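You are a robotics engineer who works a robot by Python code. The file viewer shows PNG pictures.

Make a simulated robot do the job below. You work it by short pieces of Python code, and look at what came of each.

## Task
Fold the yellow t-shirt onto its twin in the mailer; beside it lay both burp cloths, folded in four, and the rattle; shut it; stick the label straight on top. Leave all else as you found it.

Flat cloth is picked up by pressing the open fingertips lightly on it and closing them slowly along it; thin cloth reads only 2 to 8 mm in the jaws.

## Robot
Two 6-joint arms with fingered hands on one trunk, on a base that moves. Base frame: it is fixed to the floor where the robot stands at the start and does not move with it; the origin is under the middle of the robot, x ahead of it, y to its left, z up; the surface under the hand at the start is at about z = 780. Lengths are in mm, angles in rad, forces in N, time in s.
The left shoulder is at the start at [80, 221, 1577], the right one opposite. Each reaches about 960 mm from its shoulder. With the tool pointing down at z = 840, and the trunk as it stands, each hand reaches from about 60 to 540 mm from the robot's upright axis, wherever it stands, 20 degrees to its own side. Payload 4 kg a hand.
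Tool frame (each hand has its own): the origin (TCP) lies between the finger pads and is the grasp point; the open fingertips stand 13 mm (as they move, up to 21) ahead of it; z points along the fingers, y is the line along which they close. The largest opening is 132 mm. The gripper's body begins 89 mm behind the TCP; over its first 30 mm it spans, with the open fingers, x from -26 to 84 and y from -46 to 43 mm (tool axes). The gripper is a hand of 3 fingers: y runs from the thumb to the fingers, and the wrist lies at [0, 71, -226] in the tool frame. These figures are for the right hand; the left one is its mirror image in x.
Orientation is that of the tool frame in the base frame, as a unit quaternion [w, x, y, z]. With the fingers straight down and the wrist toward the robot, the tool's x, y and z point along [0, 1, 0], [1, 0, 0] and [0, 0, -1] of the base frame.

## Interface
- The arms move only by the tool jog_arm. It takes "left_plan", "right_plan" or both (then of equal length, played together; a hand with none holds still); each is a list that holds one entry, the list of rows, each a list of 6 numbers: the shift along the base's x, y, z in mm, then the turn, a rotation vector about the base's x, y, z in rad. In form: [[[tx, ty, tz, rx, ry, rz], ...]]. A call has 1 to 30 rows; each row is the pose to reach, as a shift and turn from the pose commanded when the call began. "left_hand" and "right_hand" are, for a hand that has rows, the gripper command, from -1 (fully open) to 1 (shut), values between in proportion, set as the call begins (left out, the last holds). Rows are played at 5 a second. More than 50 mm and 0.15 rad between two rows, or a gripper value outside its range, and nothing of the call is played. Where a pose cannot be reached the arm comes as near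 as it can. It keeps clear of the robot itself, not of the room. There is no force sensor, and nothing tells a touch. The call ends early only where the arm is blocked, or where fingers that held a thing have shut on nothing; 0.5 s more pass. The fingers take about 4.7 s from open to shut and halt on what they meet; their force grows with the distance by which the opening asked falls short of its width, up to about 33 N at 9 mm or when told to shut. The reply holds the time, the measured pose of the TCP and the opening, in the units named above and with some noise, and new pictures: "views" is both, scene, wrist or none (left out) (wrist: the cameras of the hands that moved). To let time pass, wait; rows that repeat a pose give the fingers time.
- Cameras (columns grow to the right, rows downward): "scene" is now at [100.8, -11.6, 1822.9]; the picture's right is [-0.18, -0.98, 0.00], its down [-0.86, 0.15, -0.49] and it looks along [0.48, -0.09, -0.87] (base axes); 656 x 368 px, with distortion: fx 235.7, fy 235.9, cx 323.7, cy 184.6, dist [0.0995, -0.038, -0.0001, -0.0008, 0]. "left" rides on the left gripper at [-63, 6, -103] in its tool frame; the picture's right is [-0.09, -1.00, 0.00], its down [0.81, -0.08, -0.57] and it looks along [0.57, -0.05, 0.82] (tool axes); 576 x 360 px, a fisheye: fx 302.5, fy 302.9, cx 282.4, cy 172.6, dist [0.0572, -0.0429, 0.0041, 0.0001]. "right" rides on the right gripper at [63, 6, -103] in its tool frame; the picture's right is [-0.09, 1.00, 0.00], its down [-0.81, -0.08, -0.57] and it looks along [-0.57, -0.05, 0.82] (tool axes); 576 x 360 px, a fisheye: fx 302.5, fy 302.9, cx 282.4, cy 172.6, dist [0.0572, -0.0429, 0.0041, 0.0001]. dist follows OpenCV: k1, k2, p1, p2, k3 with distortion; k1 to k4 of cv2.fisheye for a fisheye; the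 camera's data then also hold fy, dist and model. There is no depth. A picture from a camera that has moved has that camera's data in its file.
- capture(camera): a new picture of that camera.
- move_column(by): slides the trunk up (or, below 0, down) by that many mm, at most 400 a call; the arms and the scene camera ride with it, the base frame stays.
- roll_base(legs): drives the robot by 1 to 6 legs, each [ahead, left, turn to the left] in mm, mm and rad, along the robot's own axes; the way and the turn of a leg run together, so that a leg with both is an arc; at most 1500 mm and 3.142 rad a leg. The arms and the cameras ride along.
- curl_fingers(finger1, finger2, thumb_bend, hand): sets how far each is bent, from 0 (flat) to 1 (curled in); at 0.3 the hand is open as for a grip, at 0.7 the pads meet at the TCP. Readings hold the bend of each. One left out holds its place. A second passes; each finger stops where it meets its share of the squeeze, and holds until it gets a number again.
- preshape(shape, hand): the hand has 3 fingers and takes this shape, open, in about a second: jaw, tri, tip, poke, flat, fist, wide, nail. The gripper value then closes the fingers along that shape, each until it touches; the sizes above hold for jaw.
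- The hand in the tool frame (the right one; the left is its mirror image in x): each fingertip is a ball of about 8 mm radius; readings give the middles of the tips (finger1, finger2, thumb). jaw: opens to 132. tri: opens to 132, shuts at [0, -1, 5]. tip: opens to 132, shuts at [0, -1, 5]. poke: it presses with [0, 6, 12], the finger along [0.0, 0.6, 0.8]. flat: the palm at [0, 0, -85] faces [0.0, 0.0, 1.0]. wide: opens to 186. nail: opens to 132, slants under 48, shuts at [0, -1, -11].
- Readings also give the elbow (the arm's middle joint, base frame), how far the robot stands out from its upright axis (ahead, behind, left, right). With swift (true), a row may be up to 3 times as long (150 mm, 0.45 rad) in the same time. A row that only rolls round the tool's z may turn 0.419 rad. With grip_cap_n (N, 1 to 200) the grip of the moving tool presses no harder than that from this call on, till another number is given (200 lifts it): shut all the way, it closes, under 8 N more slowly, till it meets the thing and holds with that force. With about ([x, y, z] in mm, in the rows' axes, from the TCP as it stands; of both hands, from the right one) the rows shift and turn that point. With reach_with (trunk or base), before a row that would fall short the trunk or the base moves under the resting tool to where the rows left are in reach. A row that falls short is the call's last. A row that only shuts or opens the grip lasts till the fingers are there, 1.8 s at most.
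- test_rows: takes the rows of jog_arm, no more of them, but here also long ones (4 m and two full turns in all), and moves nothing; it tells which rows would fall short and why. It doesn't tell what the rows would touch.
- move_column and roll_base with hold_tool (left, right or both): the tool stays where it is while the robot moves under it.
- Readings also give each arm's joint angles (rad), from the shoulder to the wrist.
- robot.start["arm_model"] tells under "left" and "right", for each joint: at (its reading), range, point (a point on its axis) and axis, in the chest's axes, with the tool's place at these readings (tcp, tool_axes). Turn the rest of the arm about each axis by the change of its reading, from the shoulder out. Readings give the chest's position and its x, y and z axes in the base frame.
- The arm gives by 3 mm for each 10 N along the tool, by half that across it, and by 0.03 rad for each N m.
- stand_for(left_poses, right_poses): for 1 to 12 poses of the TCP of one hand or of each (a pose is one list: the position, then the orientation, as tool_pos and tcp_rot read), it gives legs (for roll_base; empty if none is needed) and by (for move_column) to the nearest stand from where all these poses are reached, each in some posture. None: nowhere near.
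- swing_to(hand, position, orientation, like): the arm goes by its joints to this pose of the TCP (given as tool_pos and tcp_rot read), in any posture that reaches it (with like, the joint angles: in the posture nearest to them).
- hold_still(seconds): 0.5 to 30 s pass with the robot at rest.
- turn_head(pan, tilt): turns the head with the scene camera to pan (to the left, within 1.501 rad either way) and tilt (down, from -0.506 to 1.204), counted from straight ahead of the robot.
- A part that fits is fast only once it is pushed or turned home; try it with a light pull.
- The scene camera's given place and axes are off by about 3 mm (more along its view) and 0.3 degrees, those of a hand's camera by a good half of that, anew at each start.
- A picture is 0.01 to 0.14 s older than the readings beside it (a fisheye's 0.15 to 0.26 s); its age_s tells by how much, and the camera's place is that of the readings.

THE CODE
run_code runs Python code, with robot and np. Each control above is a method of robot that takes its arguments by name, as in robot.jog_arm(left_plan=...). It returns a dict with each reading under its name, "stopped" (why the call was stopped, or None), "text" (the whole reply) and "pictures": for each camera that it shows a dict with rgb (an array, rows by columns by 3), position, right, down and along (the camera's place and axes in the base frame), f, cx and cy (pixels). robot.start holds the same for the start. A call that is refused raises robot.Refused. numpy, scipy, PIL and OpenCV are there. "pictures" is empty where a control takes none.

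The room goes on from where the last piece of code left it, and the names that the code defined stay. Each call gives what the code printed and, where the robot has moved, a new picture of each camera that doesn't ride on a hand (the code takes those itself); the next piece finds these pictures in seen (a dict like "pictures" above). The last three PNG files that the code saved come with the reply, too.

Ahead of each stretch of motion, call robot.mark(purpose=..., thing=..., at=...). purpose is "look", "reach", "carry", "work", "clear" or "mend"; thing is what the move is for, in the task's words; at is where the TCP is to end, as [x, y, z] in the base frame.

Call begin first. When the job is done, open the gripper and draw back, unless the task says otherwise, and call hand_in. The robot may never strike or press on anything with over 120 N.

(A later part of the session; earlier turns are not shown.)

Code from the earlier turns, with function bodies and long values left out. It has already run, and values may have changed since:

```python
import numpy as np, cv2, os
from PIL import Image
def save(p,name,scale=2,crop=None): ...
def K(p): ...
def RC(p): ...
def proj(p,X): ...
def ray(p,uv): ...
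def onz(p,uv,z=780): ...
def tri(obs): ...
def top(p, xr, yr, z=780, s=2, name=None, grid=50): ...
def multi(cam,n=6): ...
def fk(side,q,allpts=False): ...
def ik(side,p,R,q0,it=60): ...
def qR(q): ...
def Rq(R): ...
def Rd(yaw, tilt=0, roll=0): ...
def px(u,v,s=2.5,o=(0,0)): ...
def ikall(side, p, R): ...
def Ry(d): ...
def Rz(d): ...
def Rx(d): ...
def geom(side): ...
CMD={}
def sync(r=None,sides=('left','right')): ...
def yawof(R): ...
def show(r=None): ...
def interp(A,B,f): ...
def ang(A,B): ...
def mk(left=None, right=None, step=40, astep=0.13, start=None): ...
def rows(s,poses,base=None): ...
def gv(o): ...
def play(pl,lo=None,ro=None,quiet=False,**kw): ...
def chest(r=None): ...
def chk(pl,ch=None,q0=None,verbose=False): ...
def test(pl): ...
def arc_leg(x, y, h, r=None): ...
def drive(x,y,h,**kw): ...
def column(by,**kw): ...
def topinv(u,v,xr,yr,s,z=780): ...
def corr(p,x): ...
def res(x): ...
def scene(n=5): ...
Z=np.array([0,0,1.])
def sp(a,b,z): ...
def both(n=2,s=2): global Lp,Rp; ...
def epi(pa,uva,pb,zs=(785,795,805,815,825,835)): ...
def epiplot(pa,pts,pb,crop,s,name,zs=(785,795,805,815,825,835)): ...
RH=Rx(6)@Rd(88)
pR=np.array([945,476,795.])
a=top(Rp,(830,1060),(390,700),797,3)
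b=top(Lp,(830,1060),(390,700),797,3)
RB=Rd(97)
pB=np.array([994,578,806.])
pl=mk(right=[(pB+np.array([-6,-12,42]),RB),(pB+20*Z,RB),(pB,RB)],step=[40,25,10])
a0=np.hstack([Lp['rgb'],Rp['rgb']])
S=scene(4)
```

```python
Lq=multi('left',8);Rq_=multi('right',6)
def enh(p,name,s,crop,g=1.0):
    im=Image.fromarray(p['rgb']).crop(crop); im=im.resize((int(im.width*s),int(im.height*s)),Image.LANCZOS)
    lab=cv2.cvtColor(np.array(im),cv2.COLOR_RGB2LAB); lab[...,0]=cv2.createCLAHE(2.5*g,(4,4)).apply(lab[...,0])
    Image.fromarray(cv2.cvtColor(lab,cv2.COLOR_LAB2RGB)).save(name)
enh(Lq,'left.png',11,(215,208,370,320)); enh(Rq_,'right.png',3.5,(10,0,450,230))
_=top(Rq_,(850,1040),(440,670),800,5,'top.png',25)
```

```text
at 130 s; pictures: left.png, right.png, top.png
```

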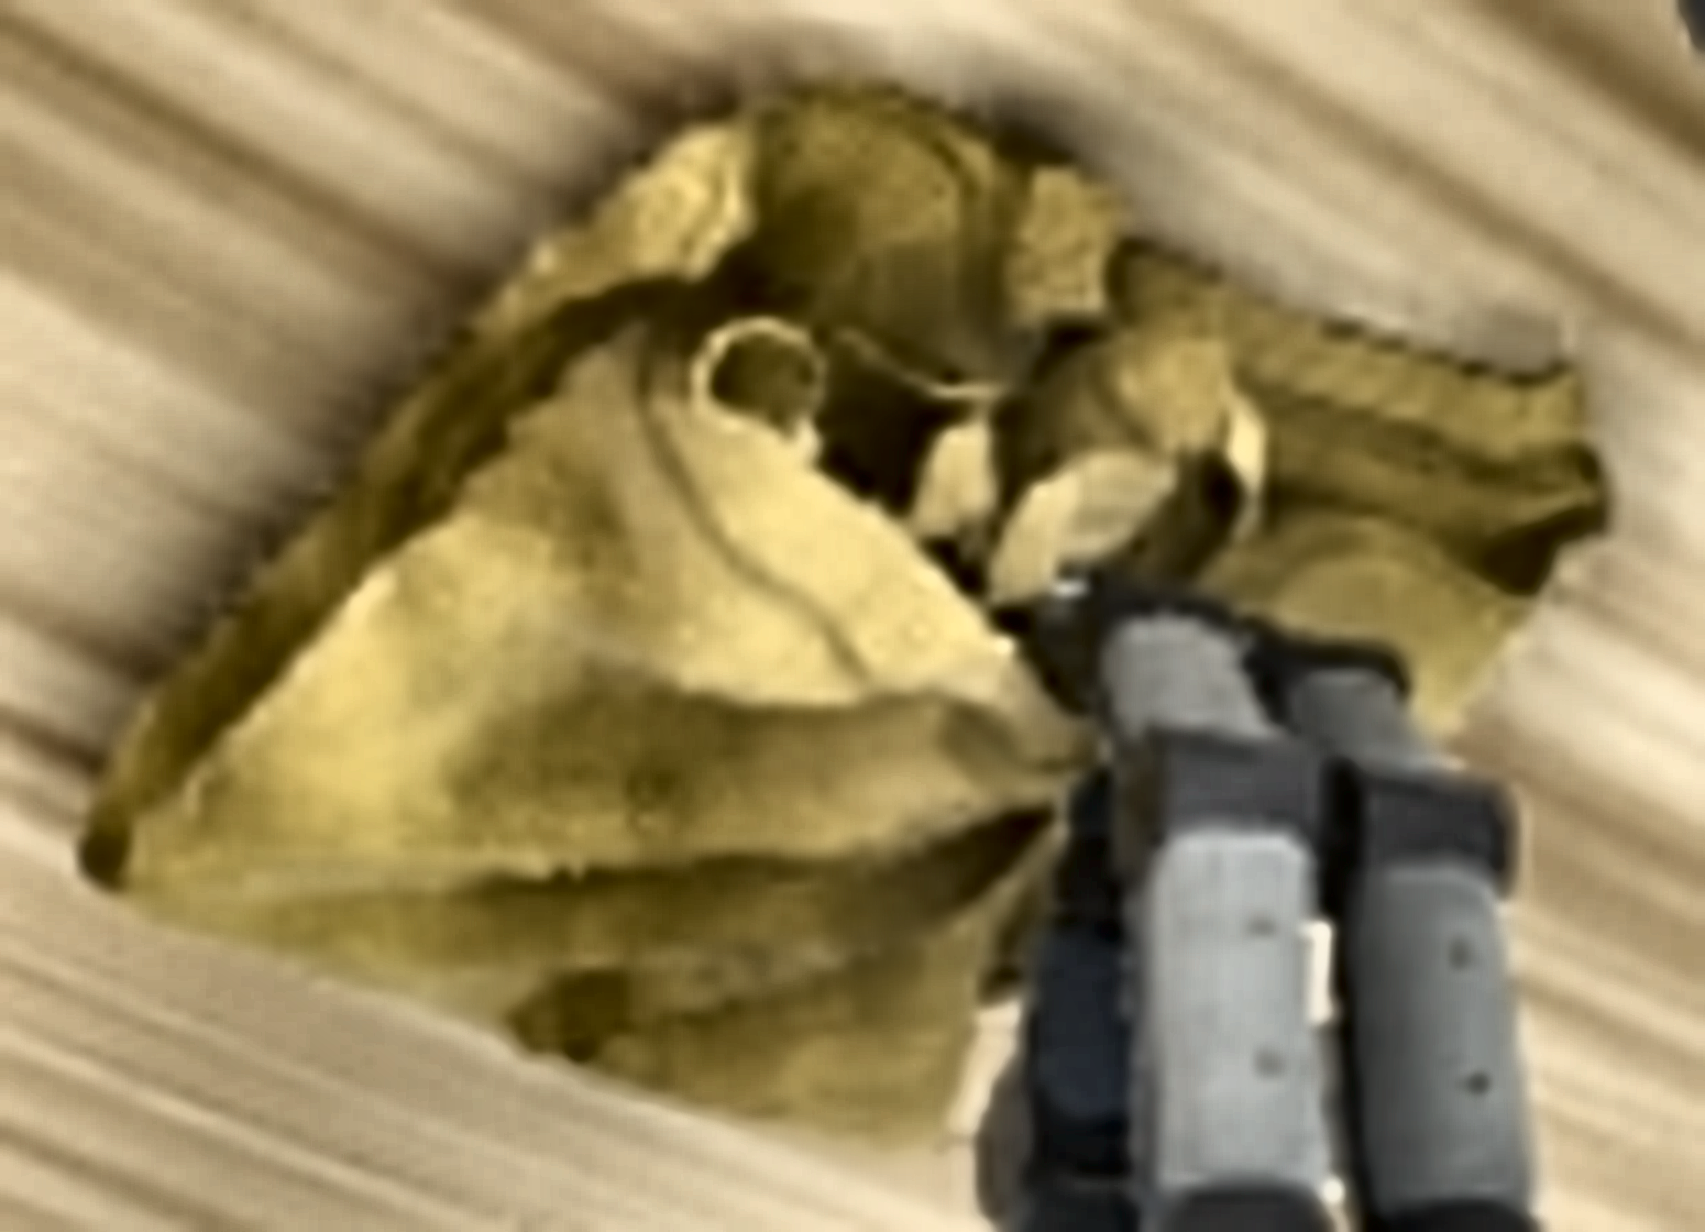

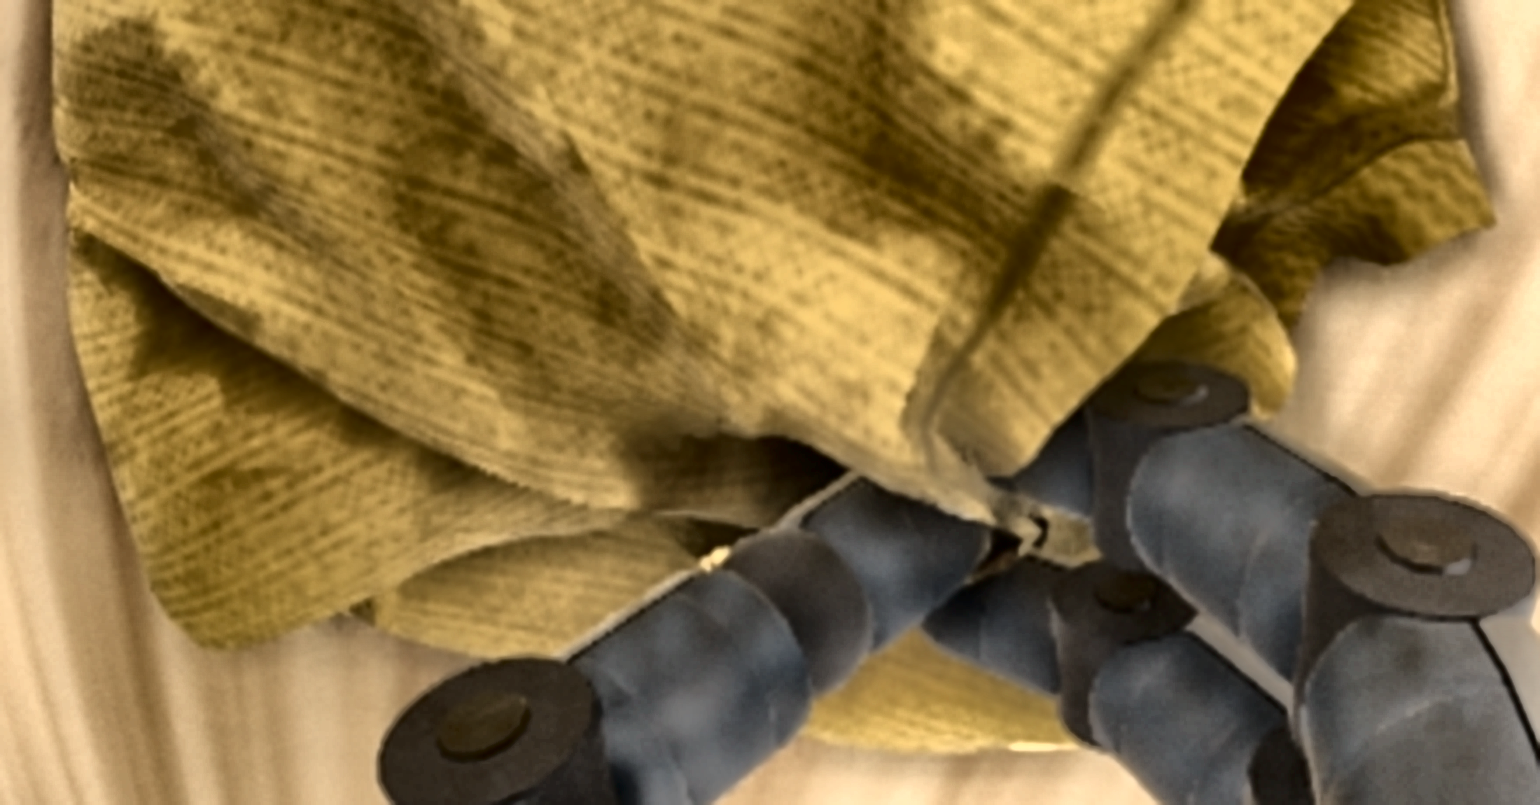

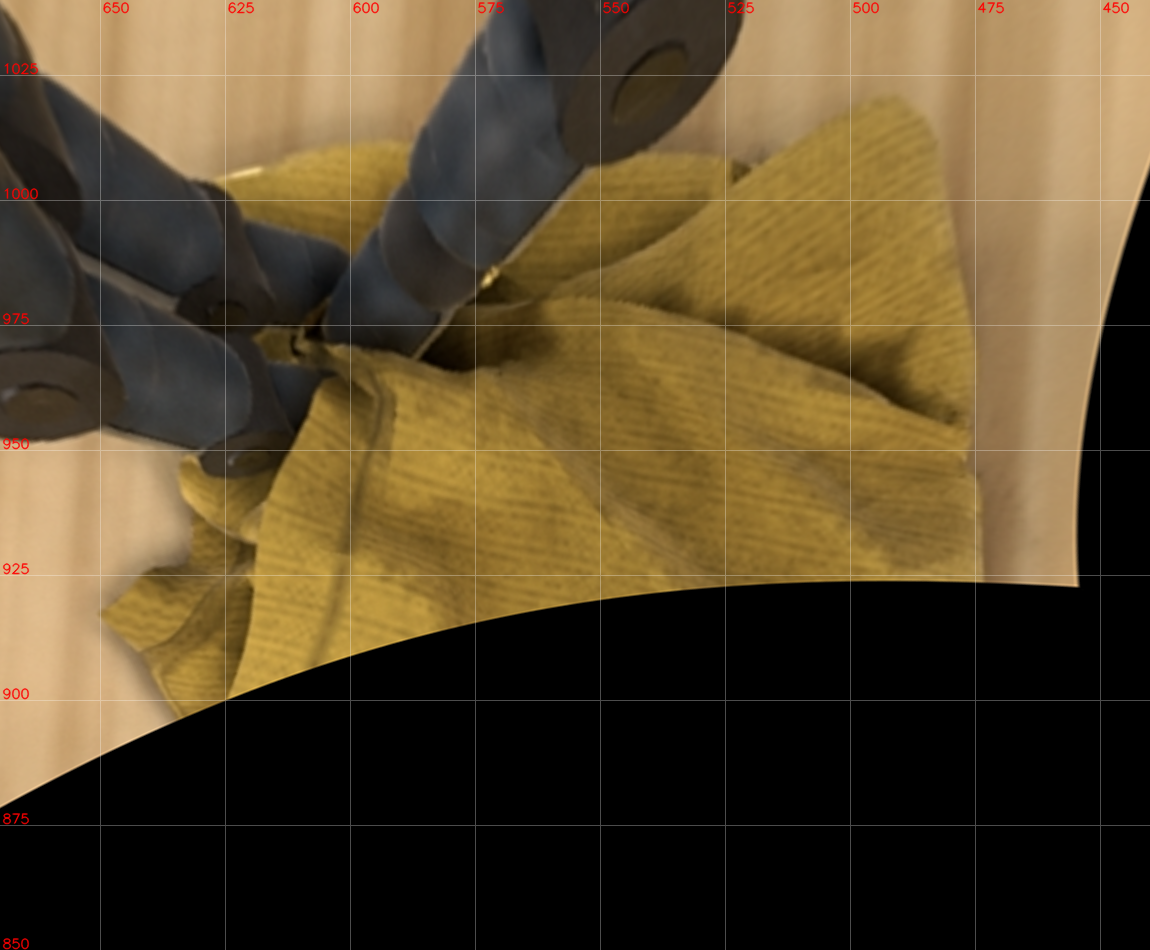

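```python
robot.mark(purpose='mend',thing='yellow t-shirt',at=[940,604,822])
play(mk(right=[((958,601,826),Rd(118)),((938,603,826),Rd(130))],step=10),quiet=True)
robot.mark(purpose='clear',thing='yellow t-shirt',at=[950,560,880])
RA=Rd(130)
w=[((937,603,826),RA),((937,604,827),RA),((936,606,830),RA),((936,609,840),RA),((940,600,868),Rd(140)),((950,560,885),Rd(160))]
pl=mk(right=w,step=45); chk(pl)
play(pl,ro=26)
both()
Lq=multi('left',6)
enh(Lq,'left.png',10,(215,208,370,325))
_=top(Rp,(850,1040),(440,670),800,5,'top.png',25)
```

```text
right n 9 bad rows [] qmin [-0.78  0.18  1.31 -0.7  -1.64 -2.25] qmax [-0.65  0.31  1.66 -0.54 -1.4  -1.62]
t 133.8 stopped None base [451.8, 570.2, -0.085] chest z 1417.7
  left [769.9, 790.7, 949.7] err [-0.1  0.7 -0.3] yaw -150 z [ 0.  0. -1.] open 30.4 bend [0.61, 0.61, 0.61] tips [[-12.4, 23.2, 5.5], [12.1, 23.4, 5.3], [0.3, -24.1, 4.2]] q [-0.11 -0.57  2.53 -0.44 -1.41 -2.48]
  right [950.1, 558.8, 885.0] err [ 0.1 -1.2  0. ] yaw 160 z [-0. -0. -1.] open 26.0 bend [0.62, 0.63, 0.62] tips [[12.0, 21.4, 4.9], [-12.2, 19.9, 5.3], [0.3, -21.8, 4.6]] q [-0.66  0.17  1.68 -0.55 -1.41 -2.26]
at 134 s; pictures: scene, right.png, left.png, top.png
```

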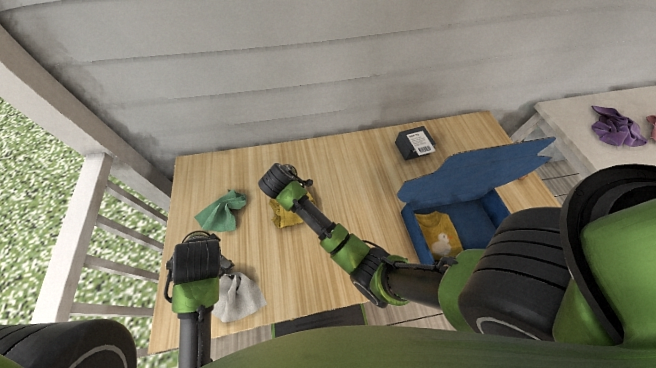

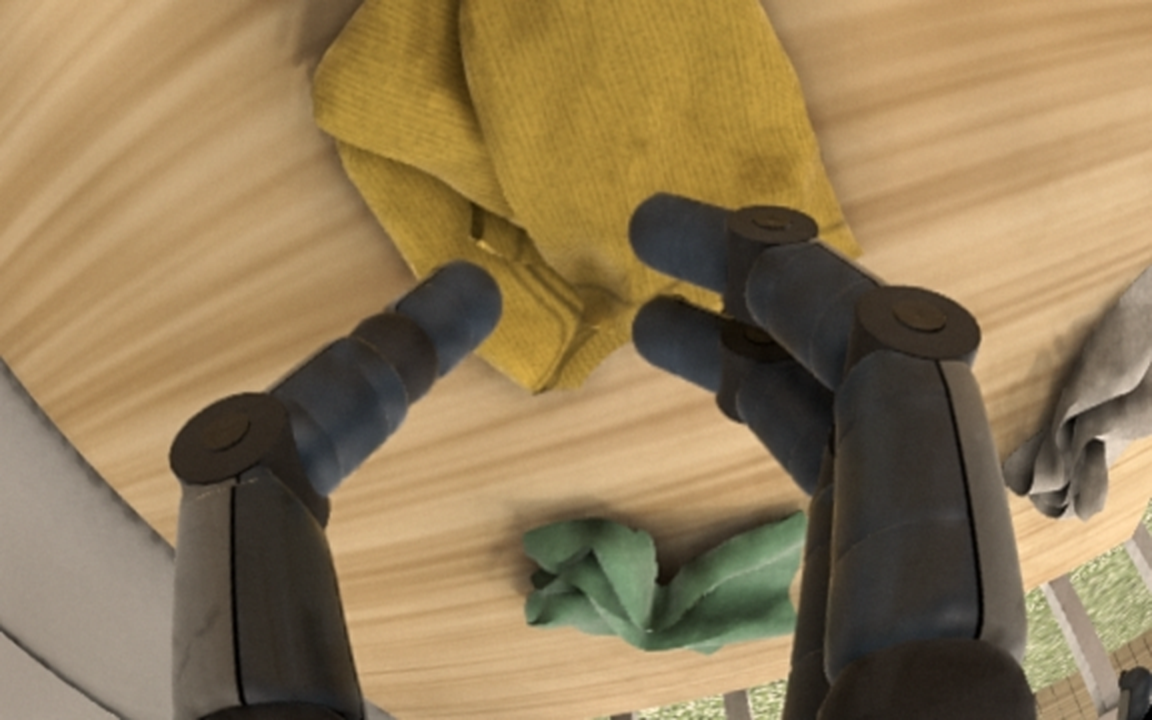

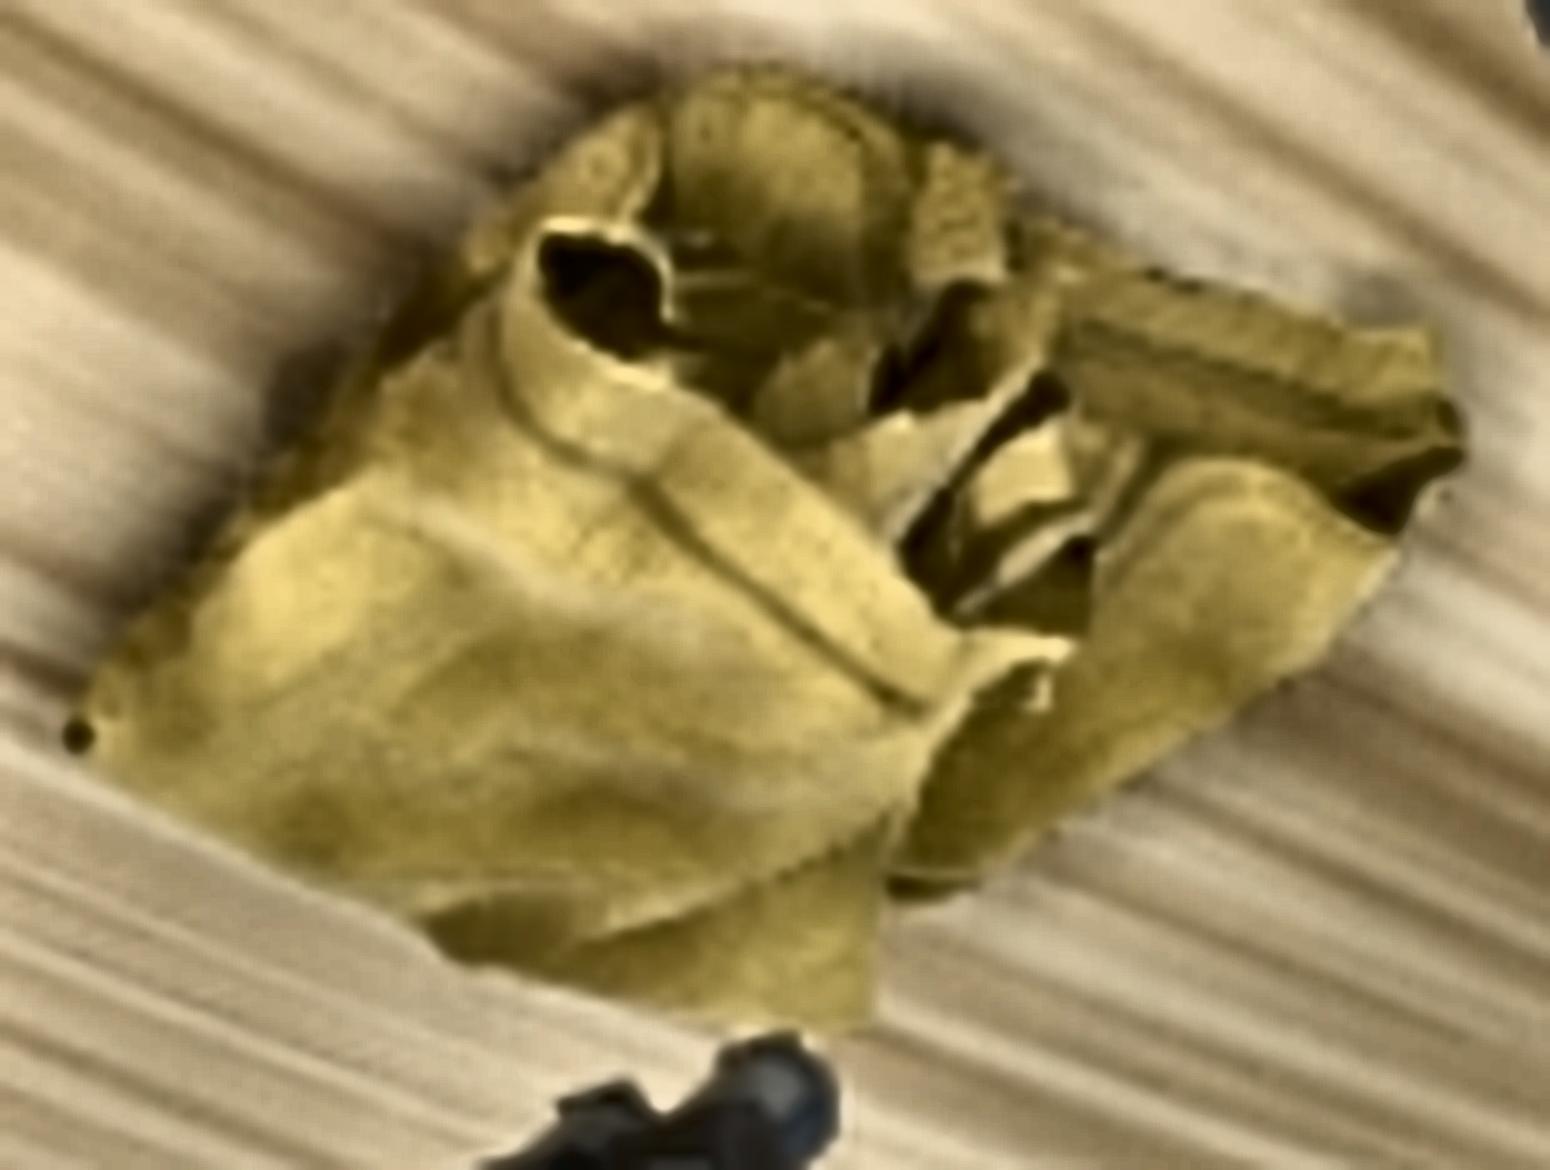

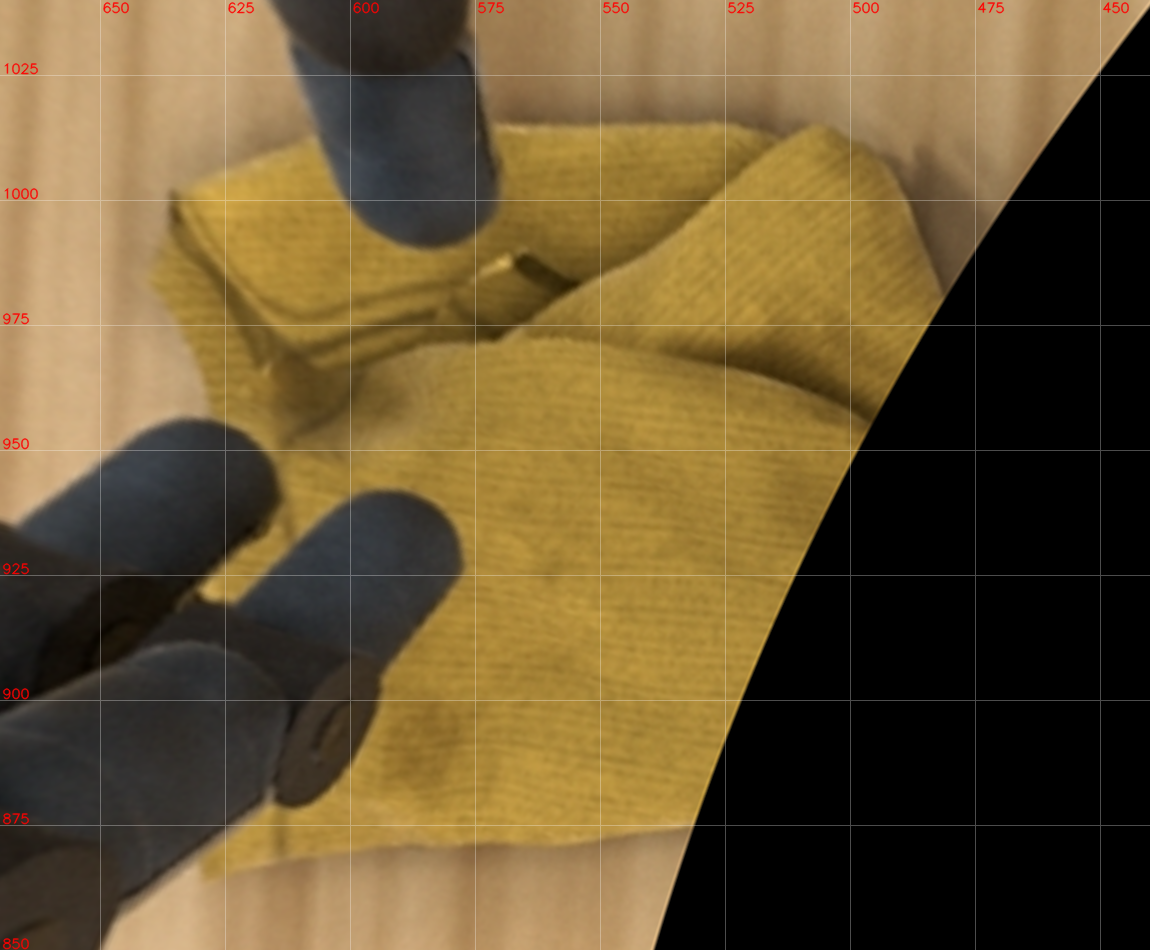

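```python
RR=Rd(92); pR=np.array([940,552,796.5])
robot.mark(purpose='work',thing='yellow t-shirt',at=[885,500,796])
pl=mk(right=[((942,553,850),Rd(105)),(pR+30*Z,RR),(pR+10*Z,RR),(pR,RR)],step=[30,20,10,5],astep=0.1); chk(pl)
play(pl,ro=80)
both(); a0=np.hstack([Lp['rgb'],Rp['rgb']]); save(a0,'c1.png',1.4)
c=np.array([942,500,0.])
w=[]
for t in np.linspace(0,82,15)[1:]:
    w.append((c+Rz(t)@(pR-c),Rz(t)@RR))
pl={'right':w}; chk(pl)
play(pl)
both()
```

```text
right n 17 bad rows [] qmin [-0.68  0.19  1.13 -0.71 -1.93 -2.16] qmax [-0.66  0.37  1.64 -0.58 -1.44 -1.1 ]
t 137.6 stopped None base [451.8, 570.2, -0.085] chest z 1418.0
  left [769.1, 790.7, 949.9] err [-0.9  0.7 -0.1] yaw -150 z [ 0.  0. -1.] open 30.4 bend [0.61, 0.61, 0.61] tips [[-12.4, 23.2, 5.5], [12.1, 23.4, 5.3], [0.3, -24.1, 4.2]] q [-0.11 -0.57  2.53 -0.44 -1.4  -2.48]
  right [940.0, 551.9, 801.3] err [ 0.  -0.1  4.8] yaw 92 z [ 0.    0.01 -1.  ] open 79.2 bend [0.46, 0.46, 0.46] tips [[12.4, 48.2, 4.7], [-11.8, 48.1, 5.1], [0.2, -49.0, 4.0]] q [-0.66  0.35  1.18 -0.6  -1.87 -1.12]
right n 14 bad rows [] qmin [-0.7  -0.08  1.18 -0.7  -1.81 -2.44] qmax [-0.58  0.34  1.7  -0.42 -1.06 -1.19]
t 141.0 stopped None base [451.8, 570.2, -0.085] chest z 1417.7
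  left [769.1, 790.9, 949.9] err [-0.9  0.9 -0.1] yaw -150 z [ 0.  0. -1.] open 30.4 bend [0.61, 0.61, 0.61] tips [[-12.4, 23.2, 5.5], [12.1, 23.4, 5.3], [0.3, -24.1, 4.2]] q [-0.11 -0.57  2.53 -0.44 -1.41 -2.48]
  right [890.3, 506.7, 801.4] err [0.1 1.4 4.9] yaw 174 z [-0.02  0.01 -1.  ] open 79.6 bend [0.46, 0.46, 0.46] tips [[12.4, 48.2, 4.7], [-11.8, 48.1, 5.1], [0.2, -49.0, 4.0]] q [-0.58 -0.08  1.72 -0.41 -1.09 -2.45]
at 141 s; pictures: scene, c1.png, left.png, right.png
```

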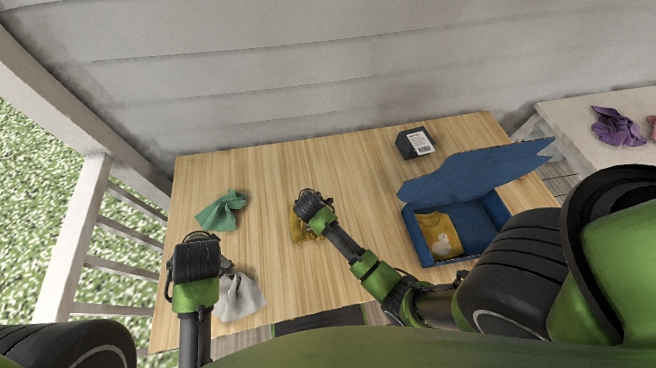

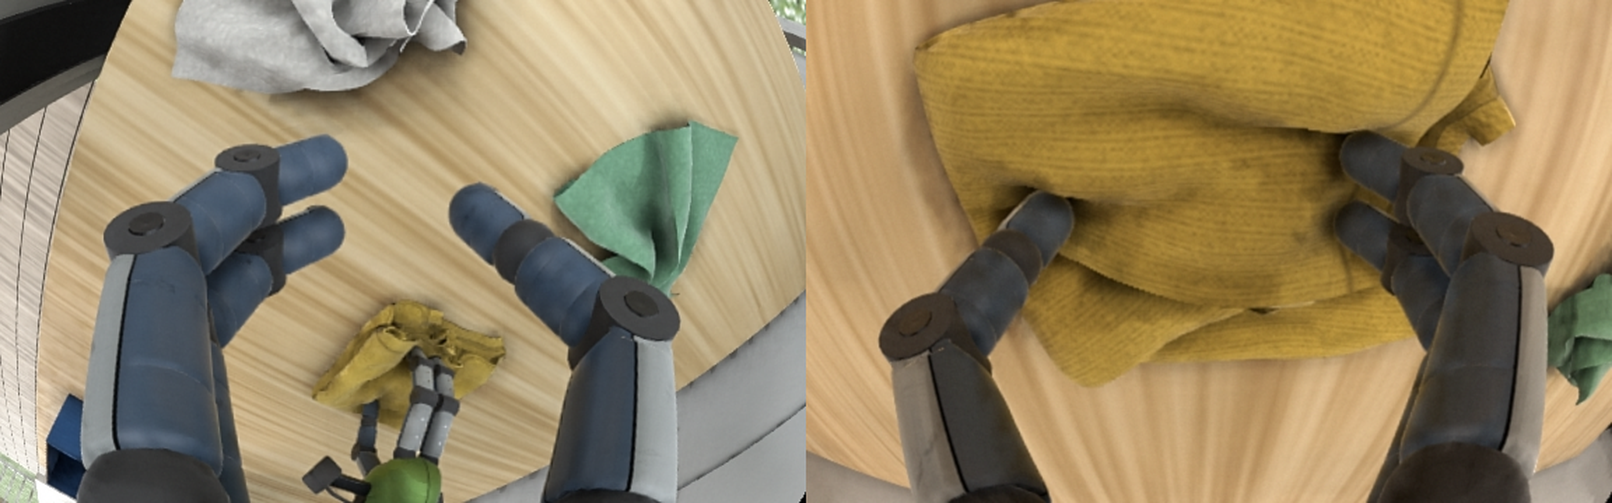

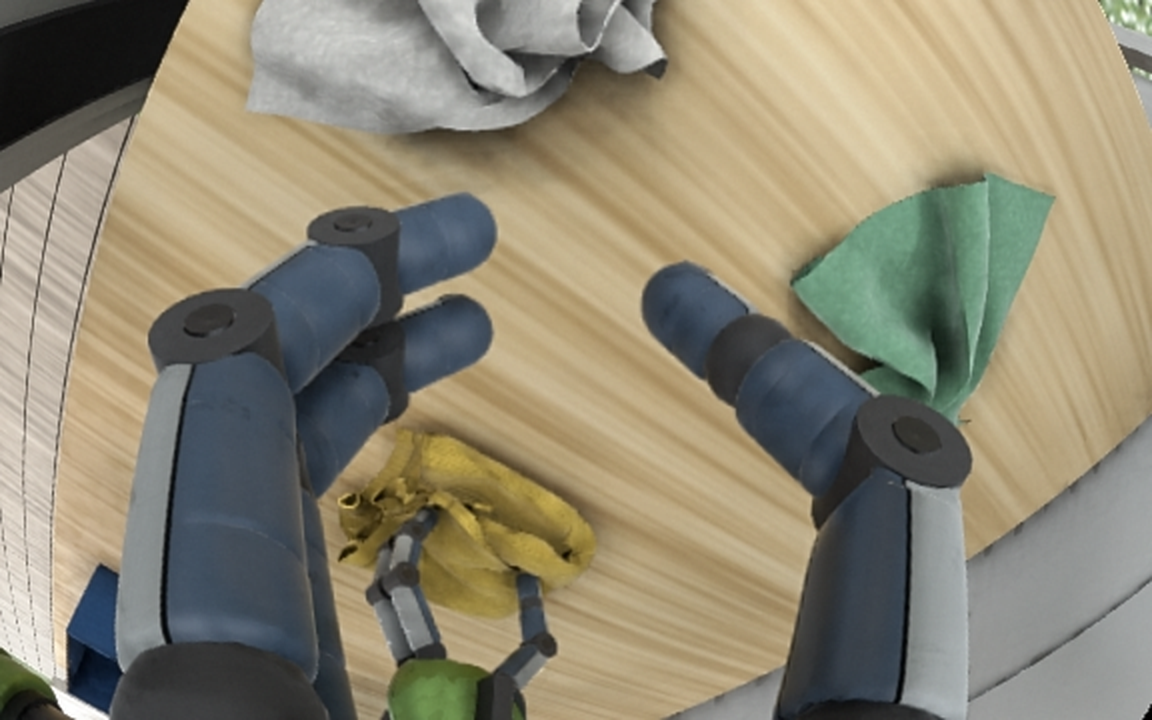

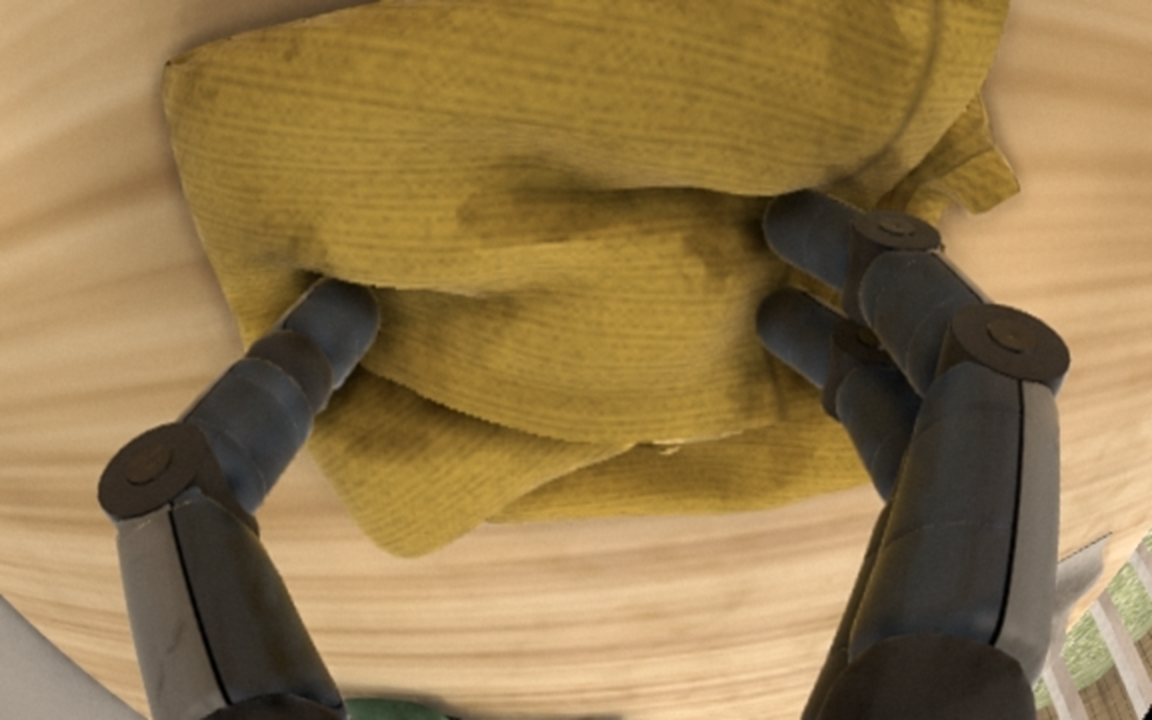

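```python
robot.mark(purpose='reach',thing='yellow t-shirt',at=[945,440,890])
play(mk(right=[(CMD['right'][0]+np.array([0,0,45]),None)],step=20),quiet=True)
pl=mk(left=[((860,690,920),Rd(-165)),((920,610,895),Rd(-175))],right=[((905,460,880),Rd(170)),((920,410,895),Rd(165))],step=40); chk(pl)
play(pl,lo=40,ro=40)
both()
S=scene(5)
a=top(Rp,(770,1010),(390,630),797,3.2);b=top(Lp,(770,1010),(390,630),797,3.2)
Image.fromarray(np.hstack([b,a])).save('top.png')
```

```text
left n 7 bad rows [] qmin [-0.46 -0.48  1.97 -0.45 -1.44 -2.53] qmax [-0.19 -0.05  2.46 -0.4  -1.34 -2.47]
right n 7 bad rows [] qmin [-0.55 -0.08  1.86 -0.39 -1.29 -2.65] qmax [-0.32 -0.05  1.97 -0.32 -1.2  -2.53]
t 144.4 stopped None base [451.9, 570.2, -0.085] chest z 1417.7
  left [919.9, 609.7, 895.1] err [-0.1 -0.3  0.1] yaw -175 z [-0.  0. -1.] open 39.8 bend [0.58, 0.58, 0.58] tips [[-11.6, 28.4, 4.8], [11.8, 27.7, 4.6], [-0.4, -29.2, 4.3]] q [-0.46 -0.07  1.98 -0.4  -1.34 -2.53]
  right [919.6, 408.9, 895.5] err [-0.4 -1.1  0.5] yaw 165 z [-0.  0. -1.] open 39.6 bend [0.58, 0.58, 0.58] tips [[12.6, 27.7, 5.3], [-12.2, 27.1, 4.6], [0.1, -29.2, 3.7]] q [-0.32 -0.06  1.98 -0.32 -1.3  -2.66]
at 144 s; pictures: scene, left.png, right.png, top.png
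```

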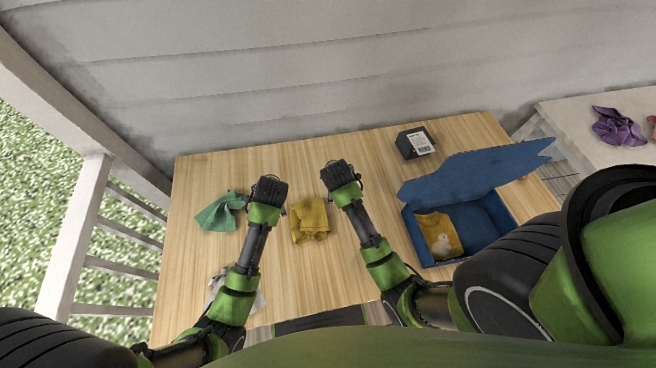

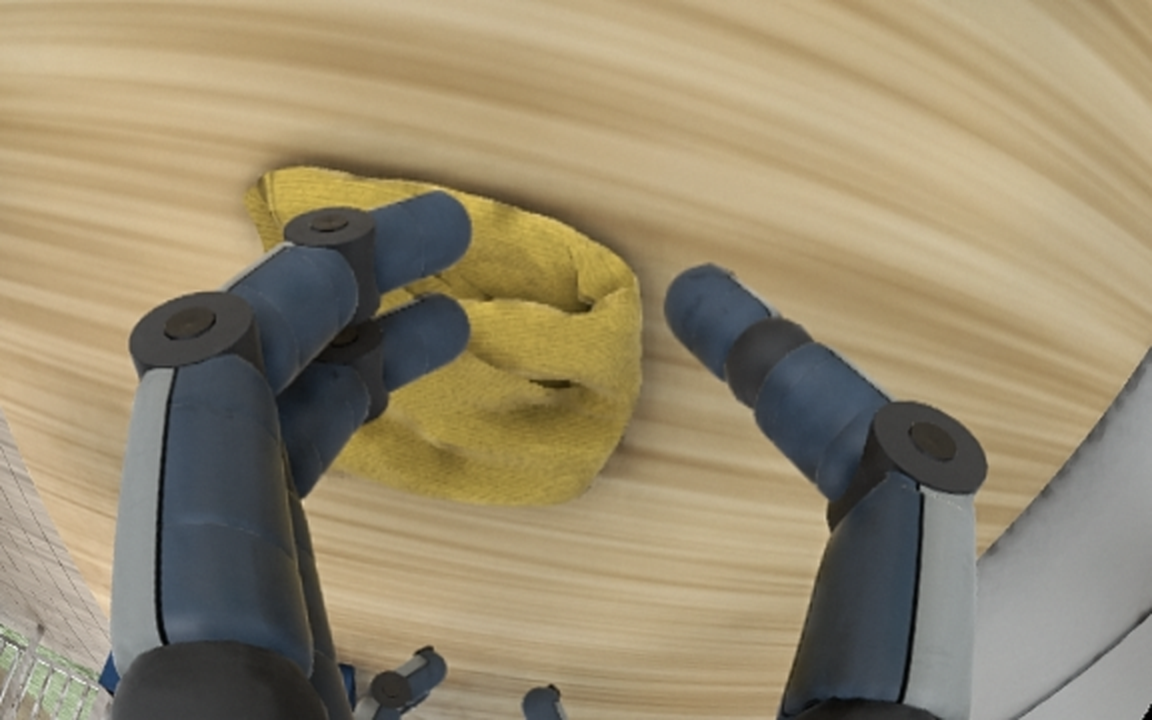

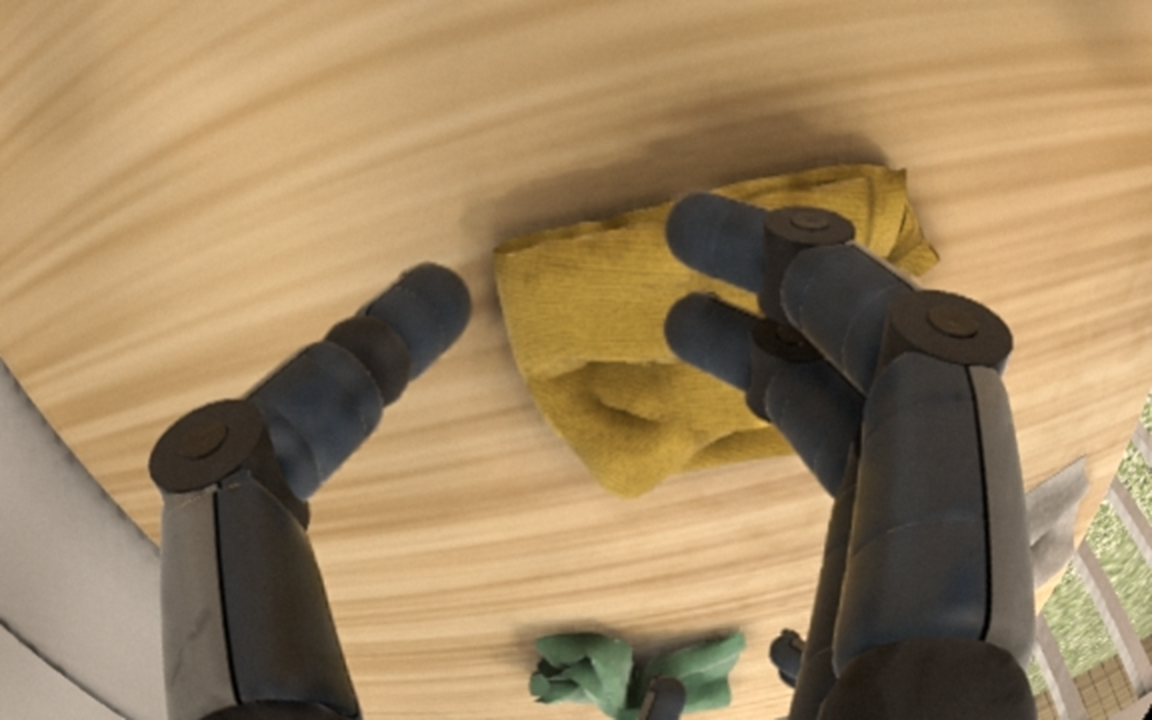

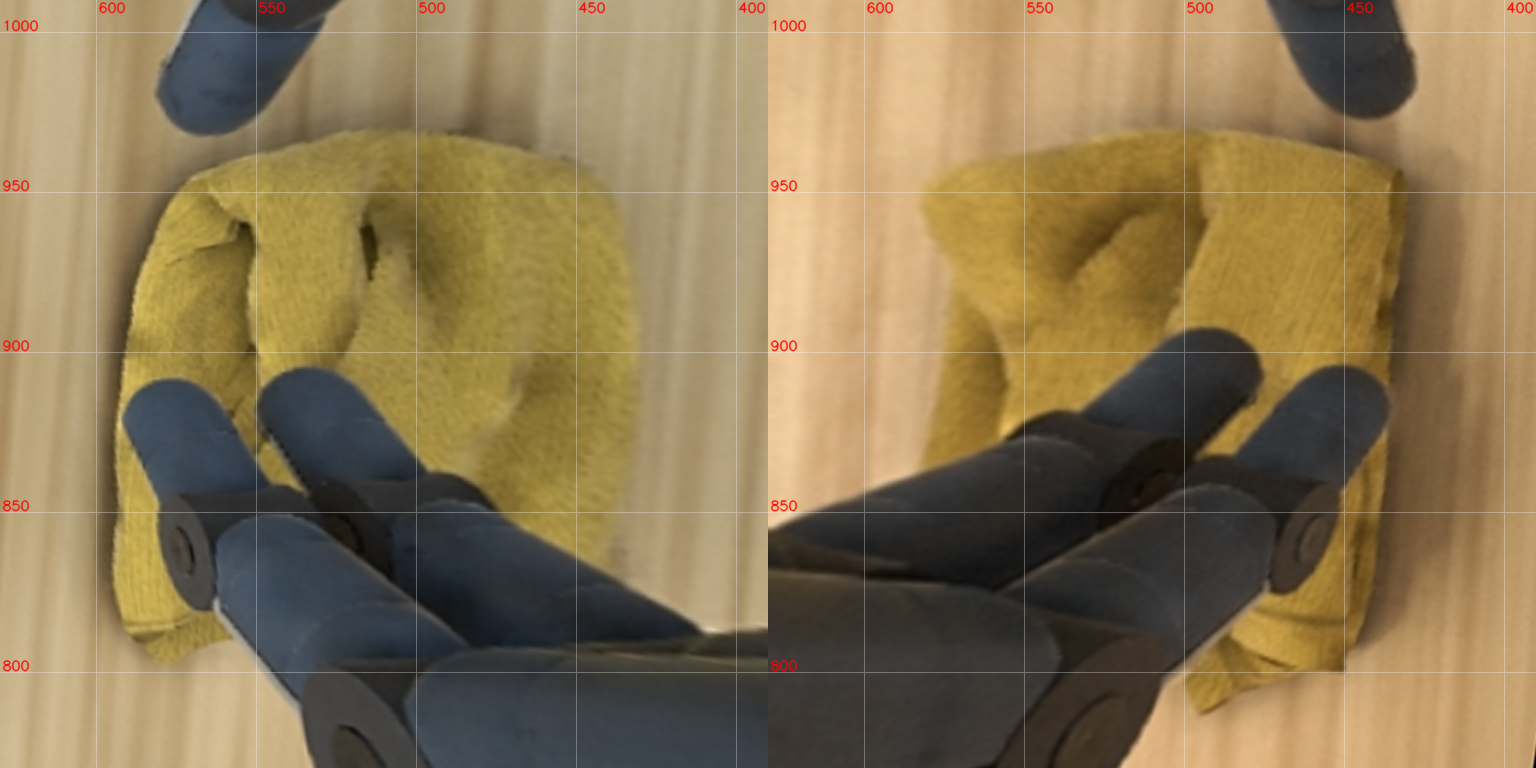

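```python
RL=Rx(-12)@Ry(10)@Rd(-178); RR=Rx(12)@Ry(10)@Rd(168)
pL=np.array([941,549,796.]);pR=np.array([946,454,796.])
robot.mark(purpose='reach',thing='yellow t-shirt',at=pL.tolist())
pl=mk(left=[(pL+np.array([0,5,50]),RL),(pL+16*Z,RL),(pL,RL)],right=[(pR+np.array([0,-5,50]),RR),(pR+16*Z,RR),(pR,RR)],step=[25,17,8],astep=0.08); chk(pl)
t=test(pl)
if 'every row' in t['text']:
    play(pl,lo=42,ro=42)
    both(); a0=np.hstack([Lp['rgb'],Rp['rgb']]); save(a0,'c1.png',1.4)
    play({'left':[(pL,RL)]*9,'right':[(pR,RR)]*9},lo=0,ro=0)
    both()
```

```text
left n 9 bad rows [] qmin [-0.44 -0.03  1.55 -0.32 -1.31 -2.57] qmax [-0.39  0.07  1.91 -0.09 -1.08 -2.54]
right n 9 bad rows [] qmin [-0.31 -0.02  1.54 -0.25 -1.29 -2.72] qmax [-0.26  0.09  1.91 -0.04 -1.12 -2.67]
every row is in reach
left fingertips at the last pose, as now bent (base frame): [[912.0, 560.0, 793.0], [913.0, 537.0, 798.0], [968.0, 549.0, 787.0]]
right fingertips at the last pose, as now bent (base frame): [[915.0, 447.0, 796.0], [921.0, 470.0, 799.0], [973.0, 449.0, 786.0]]
t 146.8 stopped None base [451.8, 570.2, -0.085] chest z 1418.0
  left [942.0, 548.9, 799.6] err [ 1.  -0.1  3.6] yaw -180 z [-0.17 -0.21 -0.96] open 41.4 bend [0.57, 0.57, 0.58] tips [[-11.9, 28.8, 4.9], [11.9, 30.0, 5.5], [0.4, -28.2, 4.5]] q [-0.4   0.06  1.57 -0.11 -1.08 -2.54]
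  right [946.6, 452.7, 800.1] err [ 0.6 -1.3  4.1] yaw 170 z [-0.17  0.2  -0.97] open 41.8 bend [0.57, 0.57, 0.58] tips [[11.1, 29.2, 5.0], [-11.2, 29.1, 4.9], [0.3, -28.1, 2.7]] q [-0.27  0.08  1.56 -0.05 -1.12 -2.7 ]
t 150.8 stopped None base [451.8, 570.2, -0.085] chest z 1417.8
  left [940.4, 548.5, 798.2] err [-0.6 -0.5  2.2] yaw 180 z [-0.18 -0.21 -0.96] open 4.4 bend [0.7, 0.68, 0.69] tips [[-11.6, 8.9, 5.0], [12.9, 11.6, 4.3], [-0.4, -8.0, 3.2]] q [-0.4   0.07  1.56 -0.1  -1.09 -2.54]
  right [945.3, 453.2, 798.6] err [-0.7 -0.8  2.6] yaw 170 z [-0.18  0.21 -0.96] open 4.8 bend [0.68, 0.68, 0.72] tips [[12.6, 12.2, 4.1], [-11.5, 11.3, 4.6], [0.4, -7.2, 2.6]] q [-0.27  0.08  1.56 -0.04 -1.13 -2.7 ]
at 151 s; pictures: scene, c1.png, left.png, right.png
```

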